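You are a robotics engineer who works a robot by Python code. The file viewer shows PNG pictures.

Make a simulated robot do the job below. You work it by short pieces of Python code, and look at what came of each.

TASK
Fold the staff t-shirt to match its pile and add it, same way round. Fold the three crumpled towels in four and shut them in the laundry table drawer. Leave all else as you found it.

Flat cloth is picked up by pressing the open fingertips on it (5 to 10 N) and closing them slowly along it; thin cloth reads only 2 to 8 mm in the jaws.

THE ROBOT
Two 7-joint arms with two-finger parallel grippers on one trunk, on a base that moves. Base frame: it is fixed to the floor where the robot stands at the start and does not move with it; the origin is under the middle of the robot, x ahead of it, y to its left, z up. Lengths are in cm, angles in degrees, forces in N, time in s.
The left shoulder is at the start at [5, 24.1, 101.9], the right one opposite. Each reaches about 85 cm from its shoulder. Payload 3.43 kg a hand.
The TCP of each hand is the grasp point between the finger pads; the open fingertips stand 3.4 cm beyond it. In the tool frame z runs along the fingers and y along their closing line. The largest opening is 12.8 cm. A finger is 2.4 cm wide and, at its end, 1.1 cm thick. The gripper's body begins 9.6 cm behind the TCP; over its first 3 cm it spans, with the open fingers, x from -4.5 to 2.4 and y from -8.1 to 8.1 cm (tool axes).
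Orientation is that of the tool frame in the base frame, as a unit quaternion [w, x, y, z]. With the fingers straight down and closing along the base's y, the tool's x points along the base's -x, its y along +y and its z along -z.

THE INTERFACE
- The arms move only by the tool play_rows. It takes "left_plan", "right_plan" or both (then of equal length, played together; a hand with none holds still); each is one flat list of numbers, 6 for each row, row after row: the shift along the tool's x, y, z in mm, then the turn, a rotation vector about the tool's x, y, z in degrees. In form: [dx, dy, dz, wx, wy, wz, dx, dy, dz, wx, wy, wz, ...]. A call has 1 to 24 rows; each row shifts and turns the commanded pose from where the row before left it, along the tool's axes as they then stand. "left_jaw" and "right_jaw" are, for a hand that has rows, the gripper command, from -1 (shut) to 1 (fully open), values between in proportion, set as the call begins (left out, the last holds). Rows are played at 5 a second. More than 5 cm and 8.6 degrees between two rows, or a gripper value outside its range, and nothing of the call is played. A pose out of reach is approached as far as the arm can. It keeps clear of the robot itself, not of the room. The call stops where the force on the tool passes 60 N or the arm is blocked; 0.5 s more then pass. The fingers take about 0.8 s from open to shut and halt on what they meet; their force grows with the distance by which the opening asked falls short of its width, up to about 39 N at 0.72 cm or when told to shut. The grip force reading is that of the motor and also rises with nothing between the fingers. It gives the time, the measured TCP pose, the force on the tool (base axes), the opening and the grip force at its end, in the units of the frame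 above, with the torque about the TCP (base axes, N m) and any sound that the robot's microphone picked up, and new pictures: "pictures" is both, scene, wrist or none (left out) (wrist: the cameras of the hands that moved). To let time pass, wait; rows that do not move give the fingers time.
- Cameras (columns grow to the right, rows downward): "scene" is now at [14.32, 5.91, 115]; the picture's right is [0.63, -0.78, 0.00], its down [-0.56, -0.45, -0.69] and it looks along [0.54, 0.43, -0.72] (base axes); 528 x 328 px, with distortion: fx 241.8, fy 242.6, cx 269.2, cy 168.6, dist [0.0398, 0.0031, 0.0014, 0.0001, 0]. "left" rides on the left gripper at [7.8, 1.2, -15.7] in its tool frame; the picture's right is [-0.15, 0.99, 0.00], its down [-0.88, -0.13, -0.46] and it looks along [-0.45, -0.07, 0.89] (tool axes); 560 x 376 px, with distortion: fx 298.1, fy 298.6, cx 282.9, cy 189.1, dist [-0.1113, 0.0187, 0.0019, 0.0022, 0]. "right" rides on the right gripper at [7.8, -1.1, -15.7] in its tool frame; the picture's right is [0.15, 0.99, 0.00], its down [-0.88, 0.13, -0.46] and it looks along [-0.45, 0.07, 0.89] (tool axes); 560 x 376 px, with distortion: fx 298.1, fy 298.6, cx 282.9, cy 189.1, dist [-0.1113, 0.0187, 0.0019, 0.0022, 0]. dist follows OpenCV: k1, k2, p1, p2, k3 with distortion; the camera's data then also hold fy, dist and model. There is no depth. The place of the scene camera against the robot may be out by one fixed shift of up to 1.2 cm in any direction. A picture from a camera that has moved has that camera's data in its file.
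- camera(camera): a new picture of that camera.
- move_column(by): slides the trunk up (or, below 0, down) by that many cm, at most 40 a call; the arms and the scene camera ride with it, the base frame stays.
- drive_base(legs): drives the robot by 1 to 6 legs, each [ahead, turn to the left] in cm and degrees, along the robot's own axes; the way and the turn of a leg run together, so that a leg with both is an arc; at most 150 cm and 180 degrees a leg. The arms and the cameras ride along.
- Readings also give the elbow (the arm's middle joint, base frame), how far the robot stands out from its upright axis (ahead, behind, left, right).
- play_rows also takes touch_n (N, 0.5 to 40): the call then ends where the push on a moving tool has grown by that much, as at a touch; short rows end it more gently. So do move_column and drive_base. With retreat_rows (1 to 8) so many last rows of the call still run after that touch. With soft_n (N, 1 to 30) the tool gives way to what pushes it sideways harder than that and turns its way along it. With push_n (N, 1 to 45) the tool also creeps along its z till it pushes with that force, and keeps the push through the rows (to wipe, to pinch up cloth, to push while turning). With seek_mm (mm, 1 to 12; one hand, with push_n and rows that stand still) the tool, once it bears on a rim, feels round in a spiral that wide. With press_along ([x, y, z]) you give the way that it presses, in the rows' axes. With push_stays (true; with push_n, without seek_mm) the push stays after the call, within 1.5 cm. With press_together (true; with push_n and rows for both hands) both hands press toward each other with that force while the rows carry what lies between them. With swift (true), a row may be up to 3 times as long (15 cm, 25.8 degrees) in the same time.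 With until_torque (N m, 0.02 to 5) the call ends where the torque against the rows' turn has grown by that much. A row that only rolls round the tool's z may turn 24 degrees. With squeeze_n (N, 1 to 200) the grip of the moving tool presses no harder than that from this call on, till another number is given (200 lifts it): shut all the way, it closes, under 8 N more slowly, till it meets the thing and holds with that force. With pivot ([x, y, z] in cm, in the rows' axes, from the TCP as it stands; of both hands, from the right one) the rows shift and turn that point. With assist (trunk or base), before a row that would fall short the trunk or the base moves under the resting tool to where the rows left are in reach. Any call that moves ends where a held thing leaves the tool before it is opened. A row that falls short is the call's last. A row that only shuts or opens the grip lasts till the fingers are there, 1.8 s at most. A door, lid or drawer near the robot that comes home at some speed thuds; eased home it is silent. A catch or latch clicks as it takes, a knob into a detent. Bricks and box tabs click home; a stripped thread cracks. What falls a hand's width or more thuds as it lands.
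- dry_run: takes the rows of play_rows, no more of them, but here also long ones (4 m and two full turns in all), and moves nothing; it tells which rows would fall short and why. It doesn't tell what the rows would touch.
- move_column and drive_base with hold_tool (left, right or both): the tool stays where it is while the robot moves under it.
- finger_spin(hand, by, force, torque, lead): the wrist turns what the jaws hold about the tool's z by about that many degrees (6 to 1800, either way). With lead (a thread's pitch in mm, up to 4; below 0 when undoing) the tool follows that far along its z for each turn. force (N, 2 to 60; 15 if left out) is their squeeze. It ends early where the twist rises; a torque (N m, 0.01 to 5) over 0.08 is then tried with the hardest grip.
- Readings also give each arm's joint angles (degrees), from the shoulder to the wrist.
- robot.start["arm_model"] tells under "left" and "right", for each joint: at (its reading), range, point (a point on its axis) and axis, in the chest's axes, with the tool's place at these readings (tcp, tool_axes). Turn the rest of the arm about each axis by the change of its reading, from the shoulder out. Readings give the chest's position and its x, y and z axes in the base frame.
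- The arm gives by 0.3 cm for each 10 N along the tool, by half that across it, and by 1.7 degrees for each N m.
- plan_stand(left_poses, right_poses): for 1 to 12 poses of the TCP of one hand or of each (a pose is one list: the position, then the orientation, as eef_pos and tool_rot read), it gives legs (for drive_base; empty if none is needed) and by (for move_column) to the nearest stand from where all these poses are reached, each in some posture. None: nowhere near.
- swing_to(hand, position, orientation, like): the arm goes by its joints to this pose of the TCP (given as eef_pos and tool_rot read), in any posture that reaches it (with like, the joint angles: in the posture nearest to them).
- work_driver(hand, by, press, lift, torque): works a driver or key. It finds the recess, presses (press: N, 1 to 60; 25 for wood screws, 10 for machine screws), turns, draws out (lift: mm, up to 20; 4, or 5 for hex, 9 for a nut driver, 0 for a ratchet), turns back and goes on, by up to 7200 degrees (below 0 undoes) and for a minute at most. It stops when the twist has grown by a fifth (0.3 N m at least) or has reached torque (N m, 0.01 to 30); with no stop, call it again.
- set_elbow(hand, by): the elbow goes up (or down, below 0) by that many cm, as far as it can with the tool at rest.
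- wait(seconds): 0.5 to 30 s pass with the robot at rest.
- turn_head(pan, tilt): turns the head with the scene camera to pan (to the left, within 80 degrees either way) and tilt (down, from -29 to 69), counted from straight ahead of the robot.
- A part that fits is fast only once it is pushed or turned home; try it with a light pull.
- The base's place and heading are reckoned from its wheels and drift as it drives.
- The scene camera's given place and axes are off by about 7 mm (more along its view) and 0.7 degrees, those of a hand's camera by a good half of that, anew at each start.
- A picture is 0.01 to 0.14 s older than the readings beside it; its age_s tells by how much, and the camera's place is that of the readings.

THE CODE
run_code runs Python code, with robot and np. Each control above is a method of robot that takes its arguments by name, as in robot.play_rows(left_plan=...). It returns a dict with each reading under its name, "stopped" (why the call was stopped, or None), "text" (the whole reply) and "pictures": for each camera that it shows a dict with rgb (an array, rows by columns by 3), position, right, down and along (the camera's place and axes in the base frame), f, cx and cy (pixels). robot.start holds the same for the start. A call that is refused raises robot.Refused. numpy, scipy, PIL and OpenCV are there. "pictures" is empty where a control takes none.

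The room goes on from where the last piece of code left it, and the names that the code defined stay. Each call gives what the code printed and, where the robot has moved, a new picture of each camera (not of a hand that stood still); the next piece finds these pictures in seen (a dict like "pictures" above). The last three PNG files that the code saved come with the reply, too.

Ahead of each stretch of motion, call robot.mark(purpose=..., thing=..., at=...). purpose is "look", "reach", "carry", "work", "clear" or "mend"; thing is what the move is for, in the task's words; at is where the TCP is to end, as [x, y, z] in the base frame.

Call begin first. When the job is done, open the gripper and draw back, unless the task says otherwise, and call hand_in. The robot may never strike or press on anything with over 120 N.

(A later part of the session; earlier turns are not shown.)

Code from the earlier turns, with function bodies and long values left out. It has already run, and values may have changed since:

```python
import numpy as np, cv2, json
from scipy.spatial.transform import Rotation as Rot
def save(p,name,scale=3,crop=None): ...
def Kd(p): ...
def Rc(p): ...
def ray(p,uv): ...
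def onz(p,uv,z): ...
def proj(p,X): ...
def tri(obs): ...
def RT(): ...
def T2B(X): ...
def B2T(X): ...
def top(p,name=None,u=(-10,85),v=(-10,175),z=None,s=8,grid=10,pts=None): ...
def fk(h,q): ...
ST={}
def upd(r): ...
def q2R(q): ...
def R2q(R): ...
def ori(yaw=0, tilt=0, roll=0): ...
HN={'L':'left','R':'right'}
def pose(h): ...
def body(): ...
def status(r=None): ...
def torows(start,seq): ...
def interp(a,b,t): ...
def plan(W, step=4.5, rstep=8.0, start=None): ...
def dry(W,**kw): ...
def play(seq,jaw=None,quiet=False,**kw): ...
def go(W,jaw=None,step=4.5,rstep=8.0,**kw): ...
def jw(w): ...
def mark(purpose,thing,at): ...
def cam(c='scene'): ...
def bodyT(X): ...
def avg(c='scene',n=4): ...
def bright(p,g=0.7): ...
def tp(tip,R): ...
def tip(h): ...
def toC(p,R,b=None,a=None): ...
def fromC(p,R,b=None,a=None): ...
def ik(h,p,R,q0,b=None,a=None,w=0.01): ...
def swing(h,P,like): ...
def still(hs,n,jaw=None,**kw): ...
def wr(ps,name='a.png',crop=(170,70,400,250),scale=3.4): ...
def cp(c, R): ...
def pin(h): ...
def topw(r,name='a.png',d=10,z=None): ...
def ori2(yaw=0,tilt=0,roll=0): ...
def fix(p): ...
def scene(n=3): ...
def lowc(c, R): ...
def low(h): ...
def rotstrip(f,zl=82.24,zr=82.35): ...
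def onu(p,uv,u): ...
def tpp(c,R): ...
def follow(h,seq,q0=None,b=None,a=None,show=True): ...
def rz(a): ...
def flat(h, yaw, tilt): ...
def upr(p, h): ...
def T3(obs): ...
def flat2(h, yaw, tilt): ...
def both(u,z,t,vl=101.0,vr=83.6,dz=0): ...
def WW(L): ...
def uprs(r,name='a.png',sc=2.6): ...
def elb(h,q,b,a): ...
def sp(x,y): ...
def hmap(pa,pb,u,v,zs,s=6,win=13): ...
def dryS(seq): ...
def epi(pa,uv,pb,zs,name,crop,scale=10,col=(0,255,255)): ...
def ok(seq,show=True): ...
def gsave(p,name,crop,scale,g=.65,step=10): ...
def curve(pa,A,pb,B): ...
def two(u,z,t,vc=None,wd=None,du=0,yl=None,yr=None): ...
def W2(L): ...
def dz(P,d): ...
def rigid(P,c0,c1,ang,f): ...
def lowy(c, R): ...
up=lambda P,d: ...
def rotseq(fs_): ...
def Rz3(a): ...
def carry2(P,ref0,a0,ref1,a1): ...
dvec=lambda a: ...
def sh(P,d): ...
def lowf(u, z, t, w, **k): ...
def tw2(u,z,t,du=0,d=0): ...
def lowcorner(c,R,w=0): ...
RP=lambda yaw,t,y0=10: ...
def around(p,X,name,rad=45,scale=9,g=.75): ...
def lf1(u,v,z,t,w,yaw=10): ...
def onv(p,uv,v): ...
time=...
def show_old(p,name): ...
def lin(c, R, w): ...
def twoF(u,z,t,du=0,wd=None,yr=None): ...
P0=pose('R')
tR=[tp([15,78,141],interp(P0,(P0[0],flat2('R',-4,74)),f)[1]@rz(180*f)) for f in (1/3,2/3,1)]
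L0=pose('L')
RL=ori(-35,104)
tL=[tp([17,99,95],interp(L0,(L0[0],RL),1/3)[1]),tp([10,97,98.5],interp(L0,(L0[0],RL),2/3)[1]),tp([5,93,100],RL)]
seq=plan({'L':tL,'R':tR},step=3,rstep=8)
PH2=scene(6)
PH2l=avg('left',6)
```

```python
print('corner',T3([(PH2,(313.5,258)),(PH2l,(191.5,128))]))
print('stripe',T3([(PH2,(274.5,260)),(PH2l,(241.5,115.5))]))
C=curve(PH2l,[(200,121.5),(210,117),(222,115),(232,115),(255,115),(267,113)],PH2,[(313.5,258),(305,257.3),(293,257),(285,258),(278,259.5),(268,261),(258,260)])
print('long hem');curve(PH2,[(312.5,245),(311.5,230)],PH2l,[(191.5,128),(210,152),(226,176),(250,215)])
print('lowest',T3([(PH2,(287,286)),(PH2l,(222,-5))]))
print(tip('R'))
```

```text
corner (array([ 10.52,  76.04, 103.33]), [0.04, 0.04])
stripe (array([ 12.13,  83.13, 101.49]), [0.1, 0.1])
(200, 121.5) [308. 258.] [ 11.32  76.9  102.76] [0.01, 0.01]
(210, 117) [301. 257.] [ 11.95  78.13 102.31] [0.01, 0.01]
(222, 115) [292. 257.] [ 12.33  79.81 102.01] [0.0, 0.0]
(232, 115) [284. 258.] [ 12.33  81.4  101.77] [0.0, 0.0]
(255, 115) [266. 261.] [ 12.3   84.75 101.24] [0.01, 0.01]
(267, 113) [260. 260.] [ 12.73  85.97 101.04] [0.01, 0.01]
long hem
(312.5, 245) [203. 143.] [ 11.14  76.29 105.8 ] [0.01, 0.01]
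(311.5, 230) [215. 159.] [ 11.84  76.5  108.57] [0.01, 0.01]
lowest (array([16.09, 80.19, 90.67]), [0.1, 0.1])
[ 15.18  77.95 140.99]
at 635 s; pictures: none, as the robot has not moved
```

```python
R0n=pose('R');L0=pose('L')
def trial(yawR,tipR,yawL,tl=108,back=5.5):
    RRn=Rz3(yawR)@R0n[1];tR=[tp(tipR,RRn)]
    off=Rz3(yawR)@(np.array([10.52,76.04,103.33])-tip('R'));C=np.array(tipR)+off
    RLn=ori(yawL,tl);pre=C+[0,0,1.0]-back*RLn[:,2];fin=C+[0,0,1.0]+2.6*RLn[:,2]
    return tR,[tp(pre,RLn)],tp(fin,RLn),C
for a in [(-28,[15,91,140.5],25),(-30,[16,90,140],22),(-24,[15,95,140],30)]:
    tR,tL,PF,C=trial(*a);print(a,C)
    print(follow('R',tR,show=False),follow('L',tL+[PF],show=False))
    seq=plan({'L':tL+[PF],'R':tR*2},step=3,rstep=6);ok(seq)
```

```text
(-28, [15, 91, 140.5], 25) [  9.99  91.5  102.84]
(array([ 132.83,  -21.  ,  -87.35,   46.98,   50.51, -105.85,  166.52]), 2.44059990681857) (array([  3.11, -21.  , -35.27,  91.95,  63.14,  56.79, -98.18]), 0.04785742932536277)
DRY(14): left hand would fall short: row 3, 4, 5, 6, 7, 8, 9, 10, 11 (row 3: the arm would meet the robot's body; short by 0.7 cm and 5.0 degrees; another posture of the arm reaches the last pose; with assist the robot looks for a place from which the rows are in reach)
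right hand would fall short: row 8, 9, 10, 11 (row 8: the arm would meet the robot's body; short by 0.7 cm and 1.0 degrees; no clear posture reaches the last pose from here; it does with the tool turned by [8.0, -2.0, 29.0] degrees about the base axes; with assist the robot looks for a place from which the rows are in reach)
(-30, [16, 90, 140], 22) [ 11.01  90.68 102.34]
(array([ 131.07,  -21.  ,  -87.4 ,   45.69,   48.29, -106.16,  166.31]), 2.5662465052720247) (array([  3.49, -21.  , -34.13,  90.9 ,  63.02,  53.42, -96.13]), 0.045860007577428814)
DRY(13): left hand would fall short: row 3, 4, 5, 6, 7, 8, 9, 10 (row 3: the arm would meet the robot's body; short by 0.8 cm and 6.0 degrees; another posture of the arm reaches the last pose; with assist the robot looks for a place from which the rows are in reach)
right hand would fall short: row 8, 9, 10 (row 8: the arm would meet the robot's body; short by 1.4 cm and 3.0 degrees; no clear posture reaches the last pose from here; it does with the tool turned by [8.0, -2.0, 29.0] degrees about the base axes; with assist the robot looks for a place from which the rows are in reach)
(-24, [15, 95, 140], 30) [  9.96  95.15 102.34]
(array([ 133.88,  -21.  ,  -88.44,   50.28,   53.83, -102.03,  168.72]), 3.7931438710078575) (array([  2.24, -21.  , -31.41,  93.  ,  61.05,  57.63, -97.36]), 0.0467862941393478)
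DRY(14): left hand would fall short: row 3, 4, 5, 6, 7, 8, 9, 10, 11 (row 3: the arm would meet the robot's body; short by 0.4 cm and 6.0 degrees; another posture of the arm reaches the last pose; with assist the robot looks for a place from which the rows are in reach)
right hand would fall short: row 8, 9, 10, 11 (row 8: the arm would meet the robot's body; short by 0.8 cm and 1.0 degrees; no clear posture reaches the last pose from here; it does with the tool turned by [8.0, -1.0, 29.0] degrees about the base axes; with assist the robot looks for a place from which the rows are in reach)
at 635 s; pictures: scene
```

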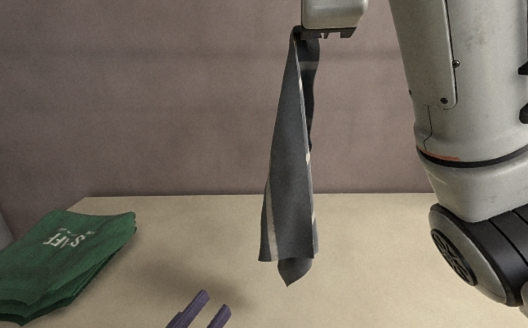

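```python
C0off=np.array([10.52,76.04,103.33])-tip('R')
def Lgrip(flapyaw,yaw,alpha):
    a=np.radians(alpha);p=np.radians(yaw);f=np.radians(flapyaw)
    d=np.array([np.cos(a)*np.cos(p),np.cos(a)*np.sin(p),np.sin(a)]);n=np.array([-np.sin(f),np.cos(f),0])
    y=n-(n@d)*d;y/=np.linalg.norm(y);return np.c_[np.cross(y,d),y,d],np.degrees(np.arcsin(n@d))
def trial(yawR,tR_,tipR,yawL,al,back=5.5):
    RRn=flat('R',yawR,tR_)@rz(180);tR=[tp(tipR,RRn)]
    C=np.array(tipR)+Rz3(yawR+4)@C0off
    RLn,mis=Lgrip(56+yawR+4,yawL,al);pre=C-back*RLn[:,2];fin=C+3*RLn[:,2]
    return tR,[tp(pre,RLn)],tp(fin,RLn),C,mis
for a in [(-12,90,[20,84,153],15,50),(-20,90,[22,82,152],12,50),(-20,90,[24,86,150],18,48),(-14,88,[24,88,150],22,48),(-25,90,[24,80,150],10,48)]:
    tR,tL,PF,C,mis=trial(*a);print(a,C,round(mis))
    print(follow('R',tR,show=False),follow('L',tL+[PF],show=False))
    seq=plan({'L':tL+[PF],'R':tR*2},step=3,rstep=6);ok(seq)
```

```text
(-12, 90, [20, 84, 153], 15, 50) [ 15.12  82.76 115.34] -20
(array([110.7 , -13.75, -37.95,  60.69,  -5.71, -92.04, 129.93]), 0.02552383049535021) (array([ 31.56, -19.22, -37.82,  62.88,  43.69,  63.4 , -97.28]), 0.07992915205417282)
DRY(16): left hand would fall short: row 2, 4, 5, 6, 7, 8, 9, 10, 11, 12, 13 (row 2: the arm would meet the robot's body; short by 0.6 cm and 3.0 degrees; another posture of the arm reaches the last pose; with assist the robot looks for a place from which the rows are in reach)
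(-20, 90, [22, 82, 152], 12, 50) [ 16.99  81.45 114.34] -18
(array([112.32, -15.58, -41.39,  51.48,  -9.73, -91.06, 134.09]), 0.038129292259727374) (array([ 36.15, -19.59, -39.31,  54.7 ,  45.46,  65.79, -87.85]), 0.09541578113998611)
DRY(15): left hand would fall short: row 2, 4, 5, 6, 7, 8, 9, 10, 11, 12 (row 2: the arm would meet the robot's body; short by 0.8 cm and 3.0 degrees; another posture of the arm reaches the last pose; with assist the robot looks for a place from which the rows are in reach)
(-20, 90, [24, 86, 150], 18, 48) [ 18.99  85.45 112.34] -15
(array([115.47, -21.  , -47.48,  38.89,  -6.21, -85.31, 141.21]), 0.0839540318549821) (array([ 37.15, -17.82, -36.99,  51.65,  47.71,  68.91, -83.61]), 0.10518072992362756)
DRY(15): left hand would fall short: row 2, 4, 5, 6, 7, 8, 9, 10, 11, 12 (row 2: the arm would meet the robot's body; short by 0.7 cm and 3.0 degrees; another posture of the arm reaches the last pose; with assist the robot looks for a place from which the rows are in reach)
right hand would fall short: row 11 (row 11: the arm would meet the robot's body; short by 1.2 cm and 2.0 degrees; no clear posture reaches the last pose from here; it does with the base 20.0 cm ahead and 0.0 to the left; it does with the tool turned by [0.0, 0.0, 15.0] degrees about the base axes; with assist the robot looks for a place from which the rows are in reach)
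(-14, 88, [24, 88, 150], 22, 48) [ 19.08  86.93 112.34] -16
(array([114.6 , -21.  , -42.61,  41.27,  -4.81, -83.59, 137.51]), 0.06789327370359367) (array([ 37.42, -17.86, -35.7 ,  51.06,  47.76,  70.88, -87.53]), 0.10952056180464324)
DRY(16): left hand would fall short: row 3, 4, 5, 6, 7, 8, 9, 10, 11, 12, 13 (row 3: the arm would meet the robot's body; short by 0.6 cm and 3.0 degrees; another posture of the arm reaches the last pose; with assist the robot looks for a place from which the rows are in reach)
right hand would fall short: row 13 (row 13: the arm would meet the robot's body; short by 0.6 cm and 1.0 degrees; no clear posture reaches the last pose from here; it does with the base 20.0 cm ahead and 0.0 to the left; it does with the tool turned by [1.0, 0.0, 15.0] degrees about the base axes; with assist the robot looks for a place from which the rows are in reach)
(-25, 90, [24, 80, 150], 10, 48) [ 18.96  79.89 112.34] -16
(array([110.97, -15.68, -43.95,  47.26, -12.48, -90.07, 137.28]), 0.04546974350230133) (array([ 41.74, -21.  , -43.29,  43.5 ,  51.32,  70.08, -80.77]), 0.12651265828359953)
DRY(15): left hand would fall short: row 2, 4, 5, 6, 7, 8, 9, 10, 11, 12 (row 2: the arm would meet the robot's body; short by 0.8 cm and 3.0 degrees; another posture of the arm reaches the last pose; with assist the robot looks for a place from which the rows are in reach)
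at 635 s; pictures: scene
```

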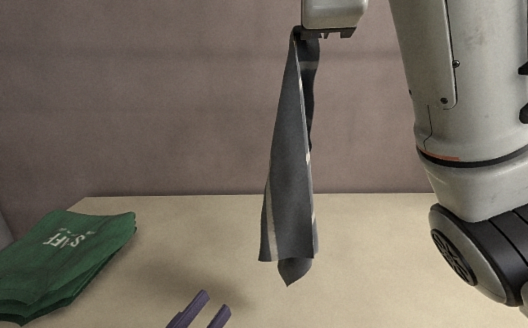

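```python
status()
def dr(seq):
    n=len(next(iter(seq.values())));idx=sorted(set(np.linspace(0,n-1,min(n,24)).round().astype(int)))
    return robot.dry_run(**{HN[h]+'_plan':torows(pose(h),[seq[h][i] for i in idx]) for h in seq})['text']
for a in [(-16,90,[22,85,151],0,55),(-16,90,[22,85,151],-12,58),(-16,90,[22,85,151],-25,62),(-10,90,[22,89,151],-5,58),(-20,90,[24,83,151],-15,56)]:
    tR,tL,PF,C,mis=trial(*a)
    inpl=np.degrees(np.arctan2(PF[1][2,2],PF[1][:2,2]@[np.cos(np.radians(60+a[0])),np.sin(np.radians(60+a[0]))]))
    print(a,C,'mis',round(mis),'in-plane',round(inpl))
    print(follow('L',tL+[PF],show=False))
    seq=plan({'L':tL+[PF],'R':tR*2},step=3,rstep=6);print(len(seq['L']),dr(seq)[:330])
```

```text
t=632.5 body [-43.31  87.09 118.05] hd -1.4
 L [ 2.28 94.96 99.21] z[ 0.79 -0.56  0.24] y[0.57 0.82 0.  ] F[ 3.62 -1.88 -1.1 ] w3.97 g0.0 q[-18  12 -12 124 101 -17 -89]
 R [ 11.92  78.19 141.91] z[ 0.96 -0.07 -0.27] y[0.27 0.   0.96] F[ 1.88  3.62 -4.8 ] w0.24 g39.6 q[  95   -3  -30   94    6 -115  121]
(-16, 90, [22, 85, 151], 0, 55) [ 17.04  84.1  113.34] mis -23 in-plane 63
(array([ 34.85, -10.14, -41.39,  60.07,  41.46,  62.19, -87.62]), 0.08458082651347472)
16 left hand would fall short: row 3, 4, 5, 6, 7, 8, 9, 10, 11, 12, 13 (row 3: the arm would meet the robot's body; short by 0.6 cm and 3.0 degrees; another posture of the arm reaches the last pose; with assist the robot looks for a place from which the rows are in reach)
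(-16, 90, [22, 85, 151], -12, 58) [ 17.04  84.1  113.34] mis -26 in-plane 71
(array([ 36.82,  -5.62, -44.05,  59.72,  38.49,  61.65, -85.77]), 0.08601772602701883)
17 left hand would fall short: row 4, 5, 6, 7, 8, 9, 10, 11, 12, 13, 14 (row 4: the arm would meet the robot's body; short by 1.1 cm and 6.0 degrees; another posture of the arm reaches the last pose; with assist the robot looks for a place from which the rows are in reach)
(-16, 90, [22, 85, 151], -25, 62) [ 17.04  84.1  113.34] mis -26 in-plane 79
(array([ 41.05,  -2.99, -47.47,  54.15,  35.05,  66.36, -83.23]), 0.10361367812224206)
18 left hand would fall short: row 4, 5, 6, 7, 8, 9, 10, 11, 12, 13, 14, 15 (row 4: the arm would meet the robot's body; short by 0.5 cm and 3.0 degrees; another posture of the arm reaches the last pose; with assist the robot looks for a place from which the rows are in reach)
(-10, 90, [22, 89, 151], -5, 58) [ 17.16  87.59 113.34] mis -26 in-plane 70
(array([ 34.32,  -3.9 , -40.75,  63.52,  38.88,  61.46, -90.27]), 0.07997191901846783)
17 left hand would fall short: row 4, 5, 6, 7, 8, 9, 10, 11, 12, 13, 14 (row 4: the arm would meet the robot's body; short by 1.0 cm and 6.0 degrees; another posture of the arm reaches the last pose; with assist the robot looks for a place from which the rows are in reach)
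(-20, 90, [24, 83, 151], -15, 56) [ 18.99  82.45 113.34] mis -27 in-plane 69
(array([ 40.64,  -7.27, -45.38,  54.04,  40.02,  60.91, -80.67]), 0.09322519972857066)
16 left hand would fall short: row 4, 5, 6, 7, 8, 9, 10, 11, 12, 13 (row 4: the arm would meet the robot's body; short by 1.4 cm and 6.0 degrees; another posture of the arm reaches the last pose; with assist the robot looks for a place from which the rows are in reach)
at 635 s; pictures: scene
```

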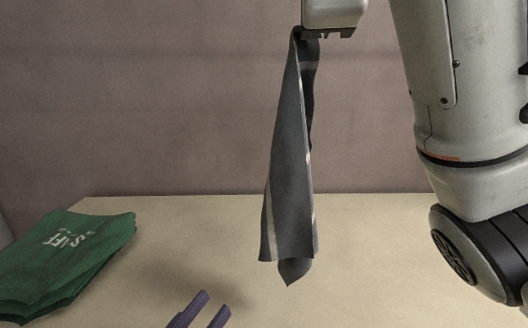

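```python
def fkT(h,q):
    p,R,_=fk(HN[h],q);b,a=body();return fromC(p,R,b,a)
q0=np.array(ST['left_joint angles'],float)
print(fkT('L',q0)[0],pose('L')[0])
tR,tL,PF,C,mis=trial(-16,90,[22,85,151],3,52)
print(C,mis)
sols=[]
for g in ([35,-10,-41,60,41,62,-88],[30,15,-70,70,60,70,-80],[40,30,-90,70,80,80,-70],[20,20,-60,80,-120,-70,90],[10,10,-30,90,150,-60,-170]):
    q,e=ik('L',tL[0][0],tL[0][1],g);b,a=body();print(np.round(q),round(e,2),elb('L',q,b,a));sols.append(q)
for q1 in sols[1:3]:
    path=[fkT('L',q0+(q1-q0)*f) for f in np.linspace(0,1,9)[1:-1]]+tL
    print([ (P[0]+3.4*P[1][:,2]).round(0).tolist() for P in path])
    Rp=[interp(pose('R'),tR[0],f) for f in np.linspace(0,1,9)[1:]]
    seq=plan({'L':path+[PF],'R':Rp+[Rp[-1]]},step=4,rstep=8);print(len(seq['L']),dr(seq)[:400])
```

```text
[ 1.93 95.16 99.26] [ 2.28 94.96 99.21]
[ 17.04  84.1  113.34] -23.82285704272177
[ 24. -10. -45.  63.  40.  68. -88.] 0.0 [-24.16 104.1   91.  ]
[ 34.  -3. -63.  63.  61.  77. -96.] 0.01 [-20.   107.29  92.83]
[  44.    1.  -81.   63.   81.   88. -100.] 0.01 [-15.88 108.89  96.08]
[  32.   -4.  -59.   64. -122.  -75.   85.] 0.02 [-20.78 106.83  92.37]
[   1.  -21.  -14.  109.  107.  -14. -170.] 15.09 [-35.69  99.48  89.31]
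[[9.0, 93.0, 98.0], [13.0, 92.0, 96.0], [16.0, 91.0, 95.0], [17.0, 89.0, 96.0], [18.0, 88.0, 98.0], [18.0, 87.0, 101.0], [16.0, 85.0, 105.0], [14.0, 84.0, 109.0]]
19 every row is in reach
[[9.0, 91.0, 98.0], [12.0, 89.0, 97.0], [15.0, 87.0, 97.0], [16.0, 85.0, 97.0], [17.0, 84.0, 99.0], [17.0, 83.0, 101.0], [16.0, 83.0, 105.0], [14.0, 84.0, 109.0]]
18 left hand would fall short: row 5 (row 5: the arm would meet the robot's body; short by 3.5 cm and 7.0 degrees; another posture of the arm reaches the last pose; with assist the robot looks for a place from which the rows are in reach)
at 635 s; pictures: scene
```

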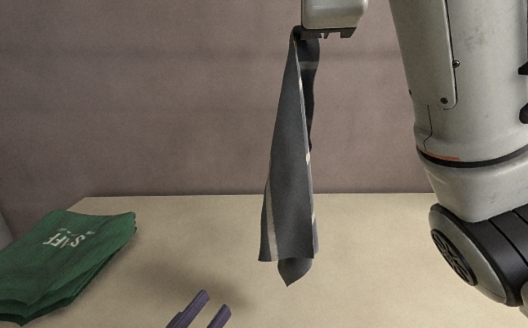

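```python
def clear_table(P,h='L'):
    p,R=P;s=1 if h=='L' else -1
    pts=[((7.8,1.2*s,-15.7),3.5),((9,0,-18),3.0),((0,0,-23.6),6),((0,0,-18),5)]+[((x,y,z),0.3) for x in(-4.5,2.4) for y in(-8.1,8.1) for z in(-9.6,-14)]
    out=[]
    for c,r in pts:
        X=p+R@np.array(c);out.append(np.hypot(max(0,-X[0]),max(0,X[2]-82))-r)
    return min(out)
tR,tL,PF,C,mis=trial(-16,90,[22,85,152],3,52,back=8)
qe,e=ik('L',tL[0][0],tL[0][1],sols[1]);print(np.round(qe),e)
best=None
for tipm in ([9,93,105],[10,91,106],[8,94,106]):
  for ym,tm in ((-22,120),(-28,122),(-16,118)):
    Pm=tp(tipm,ori(ym,tm));qm,e=ik('L',Pm[0],Pm[1],(q0+qe)/2)
    path=[fkT('L',q0+(qm-q0)*f) for f in (1/3,2/3,1)]+[fkT('L',qm+(qe-qm)*f) for f in (1/3,2/3)]+tL
    Rp=[interp(pose('R'),tR[0],f) for f in (.22,.44,.66,.82,.94,1)]
    seq=plan({'L':path+[PF],'R':Rp+[Rp[-1]]},step=3,rstep=7);t=dr(seq)
    print(tipm,ym,tm,np.round(qm),round(min(clear_table(P) for P in path),1),t[:90])
    if best is None and 'short' not in t and min(clear_table(P) for P in path)>3: best=(path,Rp)
if best: print([(P[0]+3.4*P[1][:,2]).round(0).tolist() for P in best[0]])
```

```text
[ 32.  -2. -64.  65.  60.  78. -97.] 0.0010168360979058665
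[9, 93, 105] -22 120 [  8.  29. -46. 111.  70.  37. -54.] -0.4 left hand would fall short: row 5, 7, 8, 9, 10, 11, 12, 13, 14, 15, 18, 19 (row 5: the arm
[9, 93, 105] -28 122 [ 13.  34. -51. 109.  66.  40. -42.] -0.5 left hand would fall short: row 7, 8, 9, 10, 11, 12, 13, 14, 15, 16 (row 7: the arm would 
[9, 93, 105] -16 118 [  4.  22. -42. 113.  74.  36. -66.] -0.3 left hand would fall short: row 4, 5, 6, 7, 8, 9, 10, 11, 12, 13, 14, 15 (row 4: the arm w
[10, 91, 106] -22 120 [ 10.  25. -46. 110.  72.  35. -58.] 0.2 left hand would fall short: row 5, 6, 7, 8, 9, 10, 11, 12, 13, 14, 15 (row 5: the arm woul
[10, 91, 106] -28 122 [ 15.  31. -51. 108.  68.  38. -45.] 0.2 left hand would fall short: row 6, 7, 8, 9, 10, 11, 12, 13, 14, 15, 16 (row 6: the arm wou
[10, 91, 106] -16 118 [  5.  18. -42. 112.  76.  33. -70.] 0.3 left hand would fall short: row 4, 5, 6, 7, 8, 9, 10, 11, 12, 13, 14, 15 (row 4: the arm w
[8, 94, 106] -22 120 [  6.  31. -44. 115.  72.  36. -55.] -0.4 left hand would fall short: row 6, 7, 8, 9, 10, 11, 12, 13, 14, 15 (row 6: the arm would m
[8, 94, 106] -28 122 [ 11.  37. -49. 113.  67.  39. -43.] -0.3 left hand would fall short: row 7, 9, 10, 11, 12, 13, 14, 15, 16 (row 7: the arm would mee
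[8, 94, 106] -16 118 [  1.  24. -41. 117.  76.  34. -68.] -0.2 left hand would fall short: row 5, 6, 7, 8, 9, 10, 11, 12, 13, 14, 15 (row 5: the arm woul
at 635 s; pictures: scene
```

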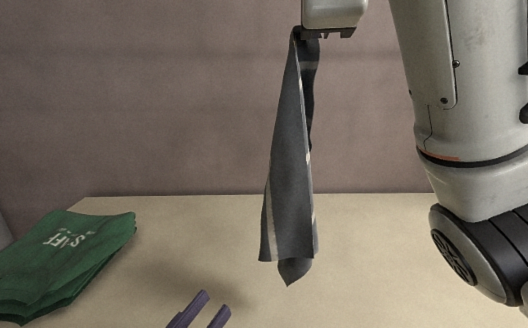

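```python
res=[]
for a in [(-25,90,[24,81,153],2,38),(-22,90,[24,83,153],6,40),(-25,90,[24,81,153],-6,42)]:
    tR,tL,PF,C,mis=trial(*a,back=7)
    qe,e=ik('L',tL[0][0],tL[0][1],sols[1]);print(a,C,round(mis),np.round(qe),round(clear_table(tL[0]),1))
    for tipm,ym,tm in (([18,94,105],-22,112),([17,91,106],-15,114),([20,96,107],-28,116)):
        Pm=tp(tipm,ori(ym,tm));qm,e=ik('L',Pm[0],Pm[1],(q0+qe)/2)
        path=[fkT('L',q0+(qm-q0)*f) for f in (1/3,2/3,1)]+[fkT('L',qm+(qe-qm)*f) for f in (1/3,2/3)]+tL
        Rp=[interp(pose('R'),tR[0],f) for f in (.25,.5,.75,.9,1,1)]
        seq=plan({'L':path+[PF],'R':Rp+[Rp[-1]]},step=3,rstep=7);t=dr(seq);c=min(clear_table(P) for P in path)
        print('  ',tipm,np.round(qm),round(c,1),t[:110])
        if 'short' not in t and c>2.5: res.append((a,path,Rp,PF))
print(len(res))
```

```text
(-25, 90, [24, 81, 153], 2, 38) [ 18.96  80.89 115.34] -25 [  29.   -5.  -60.   80.   75.   65. -103.] 6.3
   [18, 94, 105] [ 14.  22. -34. 104.  84.  19. -63.] 2.5 left hand would fall short: row 7, 8, 9, 10, 11, 12, 13, 14, 15 (row 7: the arm would meet the robot's body; s
   [17, 91, 106] [ 12.  11. -35. 104.  84.  24. -77.] 2.8 left hand would fall short: row 4, 5, 6, 7, 8, 9, 10, 11, 12 (row 4: the arm would meet the robot's body; shor
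   [20, 96, 107] [ 27.  34. -46.  98.  74.  27. -36.] 2.3 left hand would fall short: row 9, 10, 11, 12, 13, 14, 15, 16 (row 9: the arm would meet the robot's body; sho
(-22, 90, [24, 83, 153], 6, 40) [ 18.98  82.62 115.34] -24 [  29.   -6.  -60.   77.   72.   68. -102.] 5.7
   [18, 94, 105] [ 14.  22. -34. 104.  84.  19. -63.] 2.5 left hand would fall short: row 7, 8, 9, 10, 11, 12, 13, 14, 15 (row 7: the arm would meet the robot's body; s
   [17, 91, 106] [ 12.  11. -35. 104.  84.  24. -77.] 2.8 left hand would fall short: row 4, 5, 6, 7, 8, 9, 10, 11, 12, 13 (row 4: the arm would meet the robot's body; 
   [20, 96, 107] [  10.   -0.   -5.   98.  116.  -21. -107.] 2.5 right hand would fall short: row 12, 13 (row 12: the arm would meet the robot's body; short by 0.5 cm and 1.0 
(-25, 90, [24, 81, 153], -6, 42) [ 18.96  80.89 115.34] -29 [  31.    1.  -62.   81.   72.   62. -100.] 5.6
   [18, 94, 105] [ 14.  22. -34. 104.  85.  19. -63.] 2.5 left hand would fall short: row 7, 8, 9, 10, 11, 12, 13, 14, 15 (row 7: the arm would meet the robot's body; s
   [17, 91, 106] [ 12.  11. -35. 104.  84.  24. -77.] 2.8 left hand would fall short: row 4, 5, 6, 7, 8, 9, 10, 11, 12, 13 (row 4: the arm would meet the robot's body; 
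   [20, 96, 107] [ 27.  34. -46.  98.  74.  27. -36.] 2.3 left hand would fall short: row 9, 11, 12, 13, 14, 15, 16 (row 9: the arm would meet the robot's body; short b
0
at 635 s; pictures: scene
```

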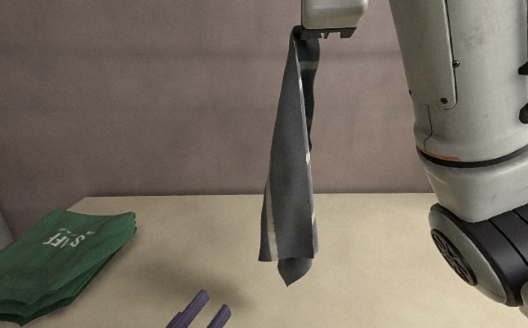

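```python
okR=[]
for yawR in (-22,-28,-34):
  for tipR in ([30,78,142],[30,82,142],[27,80,147],[33,76,140],[33,80,138],[28,74,146]):
    P=tp(tipR,flat('R',yawR,86)@rz(180));t=dr(plan({'R':[P]},step=4,rstep=7))
    if 'short' not in t: okR.append((yawR,tipR))
print(okR)
okL=[]
for u in (22,25,28):
  for v in (78,82):
    for z,al in ((103,16),(109,30)):
      for yl in (-8,0,8):
        RLn,mis=Lgrip(34,yl,al);Cc=np.array([u,v,z],float);pre=tp(Cc-6*RLn[:,2],RLn);fin=tp(Cc+3*RLn[:,2],RLn)
        mid=tp([u-6,v+9,z-1],ori(-24,106))
        t=dr(plan({'L':[mid,pre,fin]},step=3.5,rstep=7))
        if 'short' not in t: okL.append((u,v,z,al,yl,round(mis),round(clear_table(pre),1)))
for o in okL: print(o)
```

```text
[(-22, [30, 78, 142]), (-22, [30, 82, 142]), (-22, [27, 80, 147]), (-22, [33, 76, 140]), (-22, [33, 80, 138]), (-22, [28, 74, 146]), (-28, [30, 78, 142]), (-28, [33, 76, 140]), (-28, [28, 74, 146]), (-34, [28, 74, 146])]
(22, 78, 109, 30, -8, -35, np.float64(3.2))
(22, 78, 109, 30, 0, -29, np.float64(2.9))
(22, 82, 109, 30, -8, -35, np.float64(3.2))
(22, 82, 109, 30, 0, -29, np.float64(2.9))
(22, 82, 109, 30, 8, -22, np.float64(2.7))
(25, 78, 103, 16, -8, -40, np.float64(2.1))
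(25, 78, 109, 30, -8, -35, np.float64(3.2))
(25, 82, 103, 16, -8, -40, np.float64(2.1))
(25, 82, 109, 30, -8, -35, np.float64(3.2))
(25, 82, 109, 30, 0, -29, np.float64(2.9))
(28, 78, 109, 30, -8, -35, np.float64(3.2))
(28, 82, 103, 16, -8, -40, np.float64(2.1))
(28, 82, 109, 30, -8, -35, np.float64(3.2))
(28, 82, 109, 30, 0, -29, np.float64(2.9))
at 635 s; pictures: scene
```

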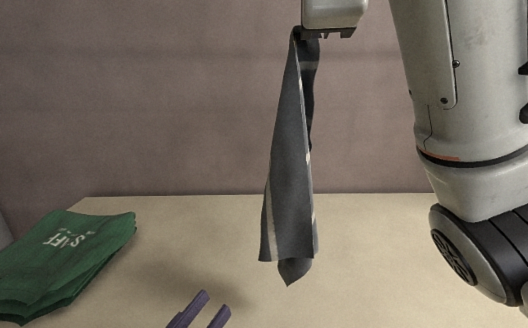

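```python
done=False
for yawR,tipR in ((-26,[27,79,147.5]),(-24,[27,79.5,147.3]),(-22,[27,80,147])):
    PRn=tp(tipR,flat('R',yawR,86)@rz(180))
    mid=tp([14,87,107],ori(-20,108))
    seq=plan({'L':[mid],'R':[PRn]},step=1.8,rstep=3)
    t=dr(seq);print(yawR,t[:120],round(min(clear_table(P) for P in seq['L']),1))
    if 'short' not in t: done=True;break
if done:
    mark('reach','grey towel: second corner',mid[0])
    r=play(seq,pictures='none')
    time.sleep(3)
    PH3=scene(6);PH3l=avg('left',6);save(bright(PH3,.7),'a.png',2.2);save(bright(PH3l,.6),'b.png',2)
```

```text
-26 every row is in reach 6.1
t=638.5 body [-43.31  87.09 118.03] hd -1.4
 L [ 10.98  88.05 105.92] z[ 0.89 -0.32  0.31] y[ 0.34  0.94 -0.  ] F[ 3.34 -0.34 -1.7 ] w3.97 g0.0 q[  12   13  -41  114  115   28 -105]
 R [ 23.95  80.49 147.75] z[ 0.9  -0.43 -0.08] y[ 0.07 -0.04  1.  ] F[ 2.35  3.79 -7.3 ] w0.24 g39.2 q[115 -15 -53  37   0 -87 142]
 left joints allow a turn about the tool's z of: [130.0, -50.0] | right joints allow a turn about the tool's z of: [30.0, -330.0]
at 643 s; pictures: scene, right, left, a.png, b.png
```

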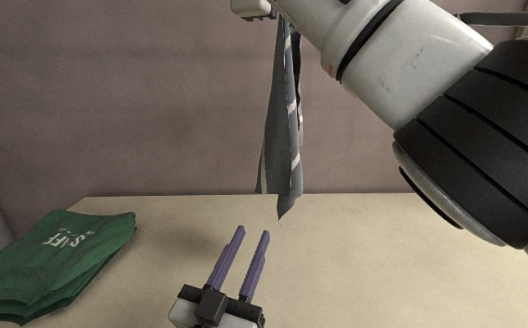

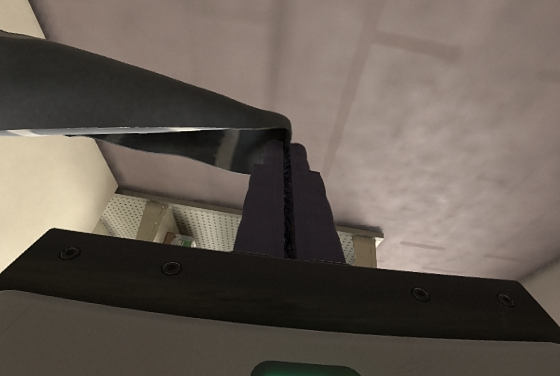

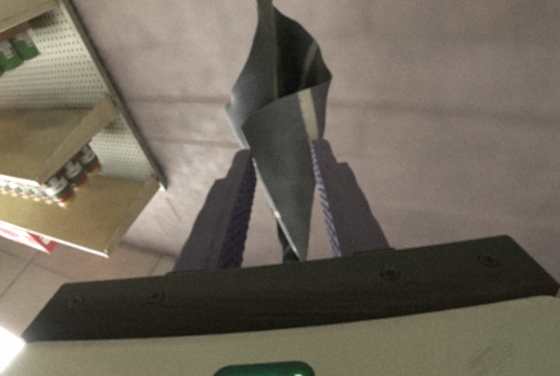

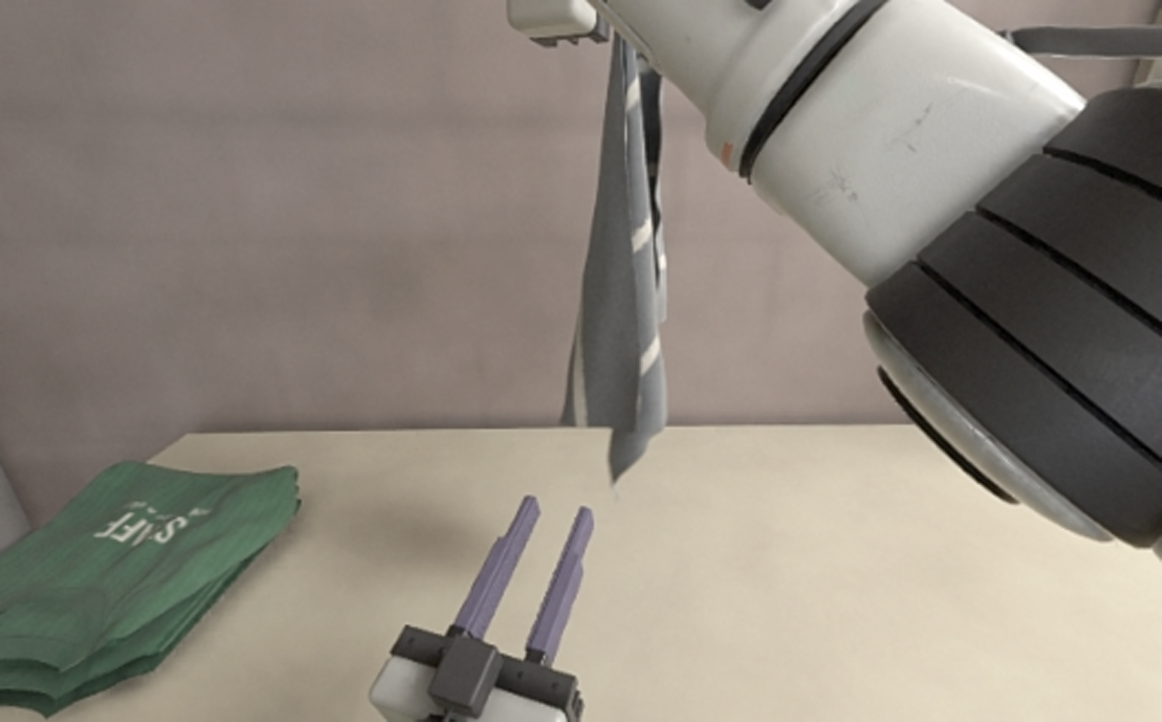

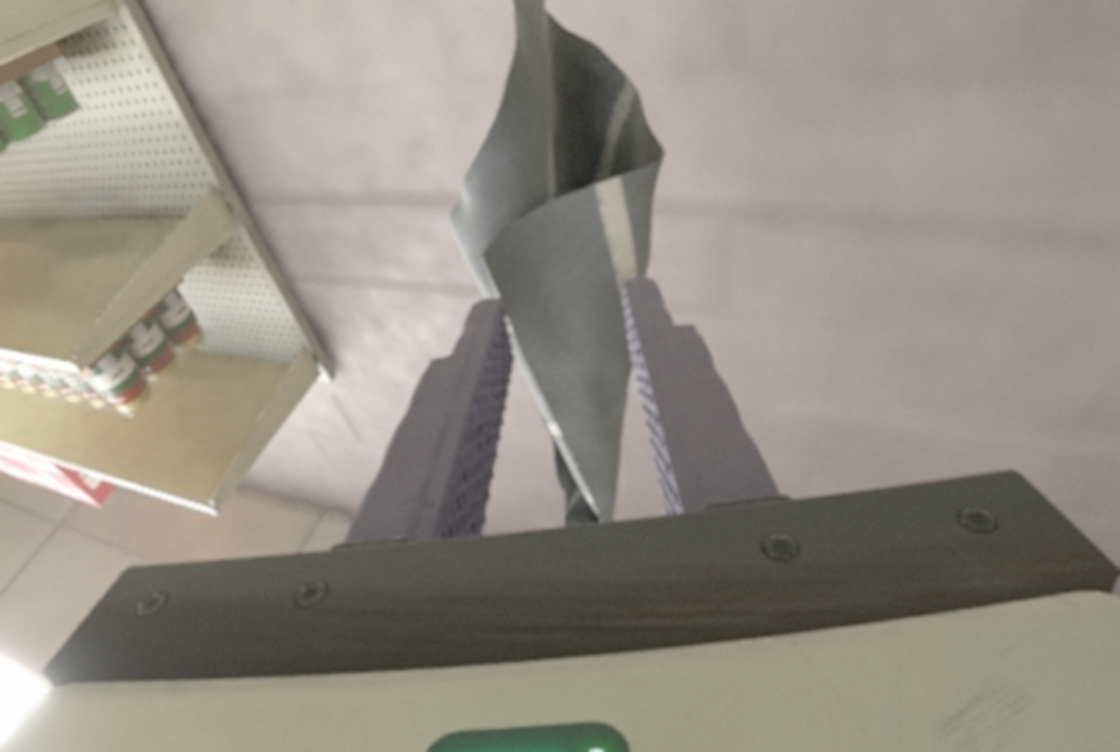

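```python
PH3=scene(8);PH3l=avg('left',6)
gsave(PH3,'a.png',(245,150,315,230),12,g=.55,step=5);gsave(PH3l,'b.png',(210,40,350,180),6.5,g=.55)
```

```text
at 643 s; pictures: a.png, b.png
```

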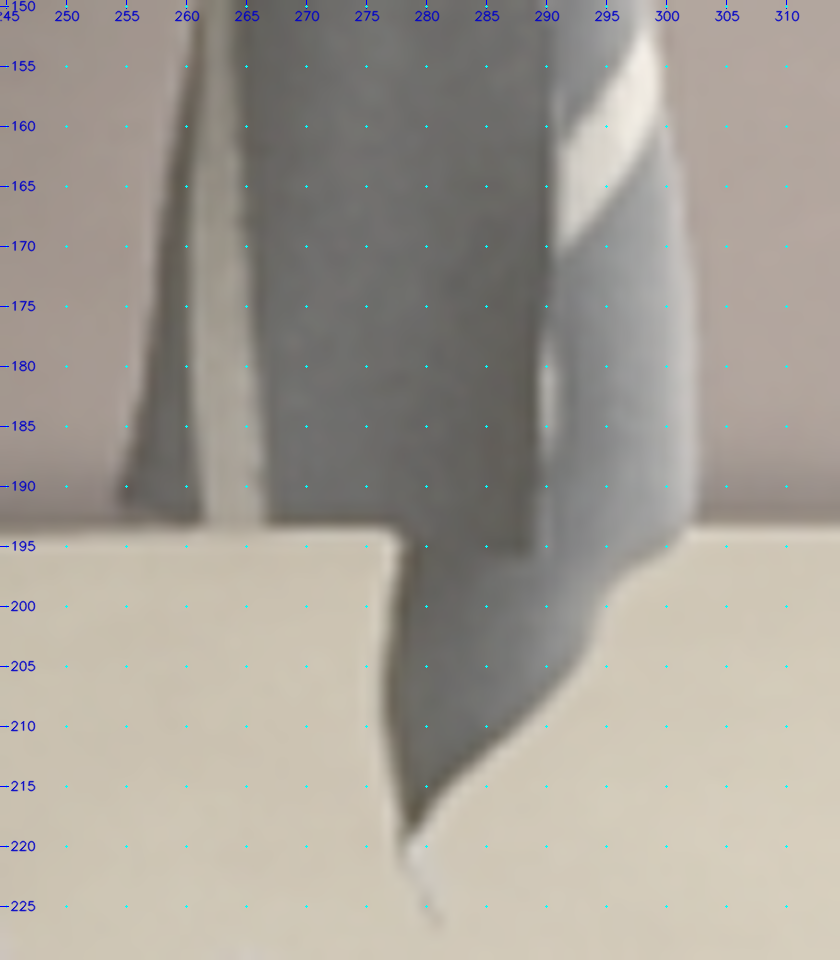

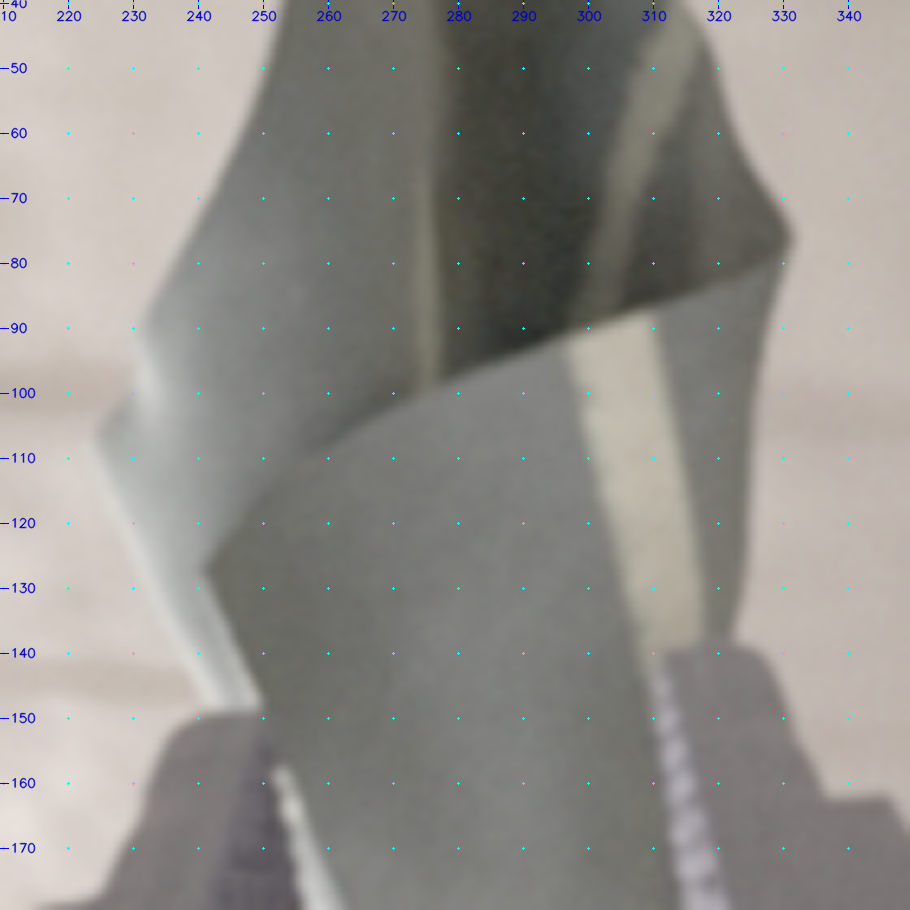

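```python
Cc,e=T3([(PH3,(288.7,196)),(PH3l,(241,127))]);print('corner',Cc,e)
print('stripe',T3([(PH3,(264,193.3)),(PH3l,(303.5,89))]))
Cb=curve(PH3l,[(248,118),(257,109.5),(268,102.5),(282,96.5)],PH3,[(288.7,196),(284,195),(278,193.8),(270,193.3),(264,193.3)])
Cl=curve(PH3,[(289.2,188),(289.8,178),(290.3,165)],PH3l,[(241,127),(252,157),(262,185),(277,215)])
print('right fold',T3([(PH3,(302,192)),(PH3l,(224,107))]))
```

```text
corner [ 22.19  79.57 109.9 ] [0.11, 0.11]
stripe (array([ 27.03,  85.03, 108.11]), [0.07, 0.07])
(248, 118) [287. 196.] [ 23.25  79.9  109.47] [0.0, 0.0]
(257, 109.5) [284. 195.] [ 24.32  80.58 109.08] [0.0, 0.0]
(268, 102.5) [279. 194.] [ 25.3   81.51 108.8 ] [0.0, 0.0]
(282, 96.5) [273. 194.] [ 26.12  82.84 108.53] [0.01, 0.01]
(289.2, 188) [247. 143.] [ 22.18  79.62 111.92] [0.01, 0.01]
(289.8, 178) [252. 156.] [ 22.62  79.52 114.1 ] [0.01, 0.01]
(290.3, 165) [257. 172.] [ 23.06  79.45 116.92] [0.0, 0.0]
right fold (array([ 25.08,  76.23, 109.37]), [0.03, 0.03])
at 643 s; pictures: none, as the robot has not moved
```

```python
for yl,al in ((2,30),(-3,30),(-8,30)):
    RLn,mis=Lgrip(25,yl,al);tf=np.array([24.45,80.2,111.4])
    pre=tp(tf-7*RLn[:,2],RLn);PF=tp(tf,RLn)
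    seq=plan({'L':[pre,PF]},step=[2,1.4],rstep=5);t=dr(seq);print(yl,round(mis),t[:150],round(min(clear_table(P) for P in seq['L']),1))
    if 'short' not in t: break
if 'short' not in t:
    mark('reach','grey towel: second corner',PF[0])
    r=play(seq,jaw={'L':jw(3.3)},pictures='none')
    time.sleep(1)
    PH4=scene(6);PH4l=avg('left',6);gsave(PH4,'a.png',(245,160,325,240),11,g=.55,step=5);gsave(PH4l,'b.png',(200,60,370,250),5,g=.55)
```

```text
2 -20 every row is in reach 4.6
t=645.8 body [-43.31  87.09 118.03] hd -1.4
 L [ 21.5   80.04 109.72] z[0.87 0.03 0.5 ] y[-0.14  0.97  0.18] F[ 2.51 -1.04 -1.8 ] w3.27 g0.1 q[ 35 -15 -43  65  73  50 -89]
 R [ 23.96  80.47 147.71] z[ 0.9  -0.43 -0.08] y[ 0.07 -0.04  1.  ] F[ 2.22  4.04 -6.5 ] w0.24 g39.2 q[115 -15 -53  37   0 -87 142]
 left joints allow a turn about the tool's z of: [60.0, -260.0]
at 647 s; pictures: scene, left, a.png, b.png
```

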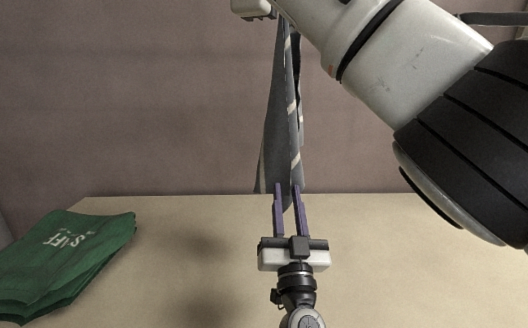

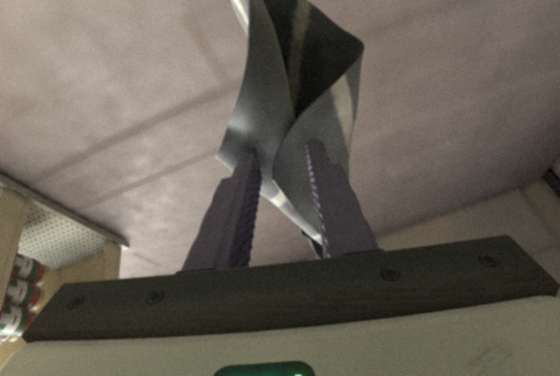

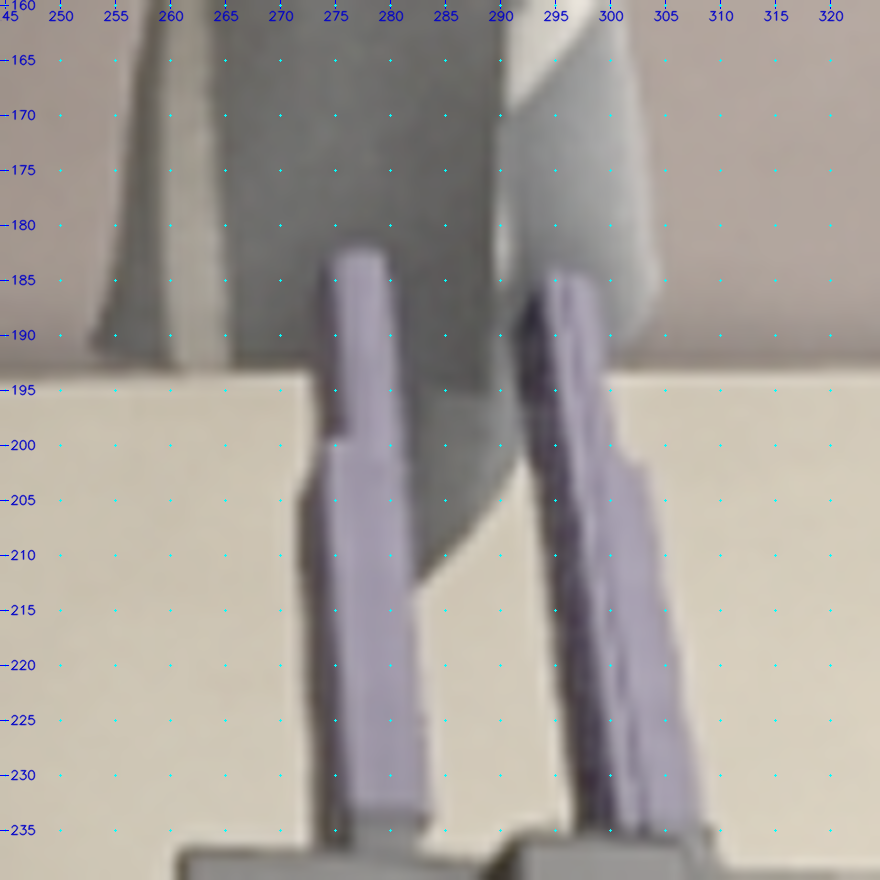

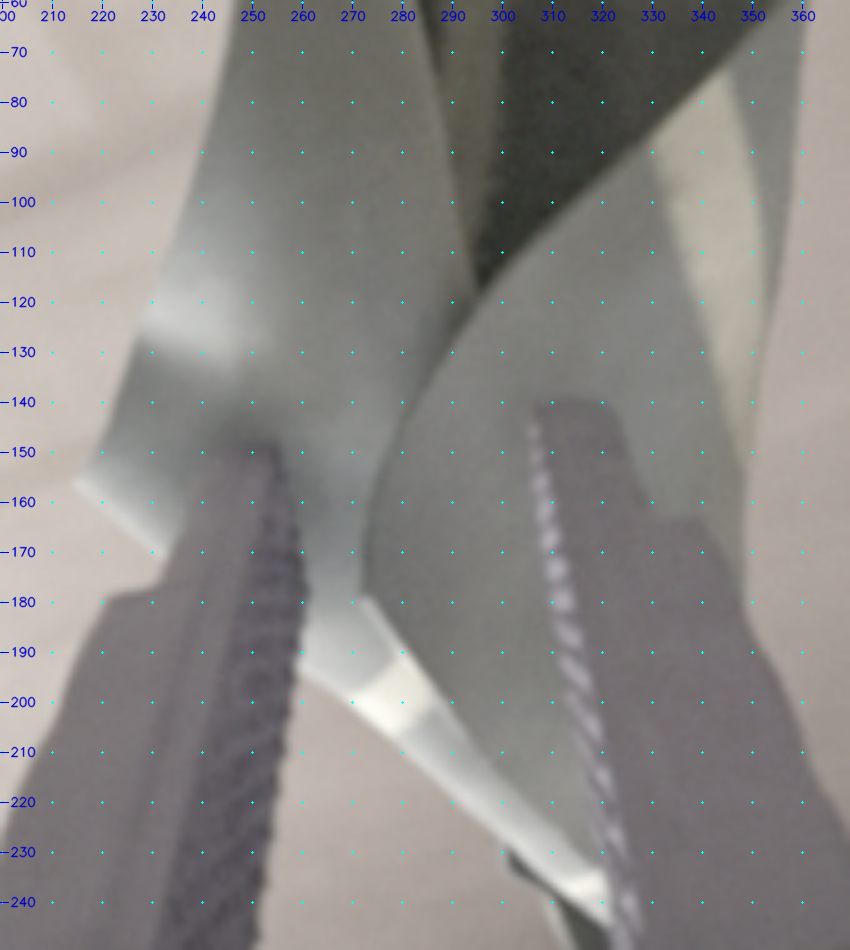

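```python
mark('work','grey towel: grip the second corner',pose('L')[0])
r=still('L',1,jaw=-1,squeeze_n=16,pictures='none')
if ST['left_grip_force']<12: r=still('L',3)
PH5=scene(6);PH5l=avg('left',6);gsave(PH5,'a.png',(245,160,325,240),11,g=.55,step=5);gsave(PH5l,'b.png',(200,60,370,250),5,g=.55)
# plan the spread (dry)
VC=87;YL_=-28;YR_=30
def spreadplan(midL,midR,endz=128,wd=36):
    E=twoF(16,endz,68,wd=wd)
    return plan({'L':[midL,E[0]],'R':[midR,E[1]]},step=3,rstep=7)
for mL in (tp([17,91,114],ori(-28,104)),tp([19,93,116],ori(-30,100)@rz(20)),tp([18,94,118],ori(-30,100)@rz(-20))):
    seq=spreadplan(mL,tp([22,75,143],flat('R',-4,80)@rz(180)));print(len(seq['L']),dr(seq)[:300])
print(Rot.from_matrix(ori(-28,90).T@flat2('L',-28,90)).as_rotvec(degrees=True))
```

```text
t=649.3 body [-43.31  87.09 118.03] hd -1.4
 L [ 21.5   80.05 109.74] z[0.86 0.03 0.5 ] y[-0.14  0.97  0.18] F[ 2.67 -1.19 -1.4 ] w0.26 g16.2 q[ 35 -15 -44  64  73  50 -89]
 R [ 23.94  80.48 147.72] z[ 0.9  -0.43 -0.08] y[ 0.07 -0.04  1.  ] F[ 2.24  4.14 -6.7 ] w0.24 g39.6 q[115 -15 -53  37   0 -87 142]
 left joints allow a turn about the tool's z of: [60.0, -260.0]
19 left hand would fall short: row 14, 15, 16, 17, 18, 19 (row 14: joint 3, 5 at its end (1 is at the shoulder); short by 0.6 cm and 2.0 degrees; another posture of the arm reaches the last pose; with assist the robot looks for a place from which the rows are in reach)
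16 left hand would fall short: row 12, 13, 14, 15, 16 (row 12: joint 3, 5 at its end (1 is at the shoulder); short by 1.3 cm and 5.0 degrees; another posture of the arm reaches the last pose; with assist the robot looks for a place from which the rows are in reach)
23 left hand would fall short: row 17, 18, 19, 20, 21, 22, 23 (row 17: joint 3, 5 at its end (1 is at the shoulder); short by 0.6 cm and 4.0 degrees; another posture of the arm reaches the last pose; with assist the robot looks for a place from which the rows are in reach)
[-0. -0. 90.]
at 649 s; pictures: scene, left, a.png, b.png
```

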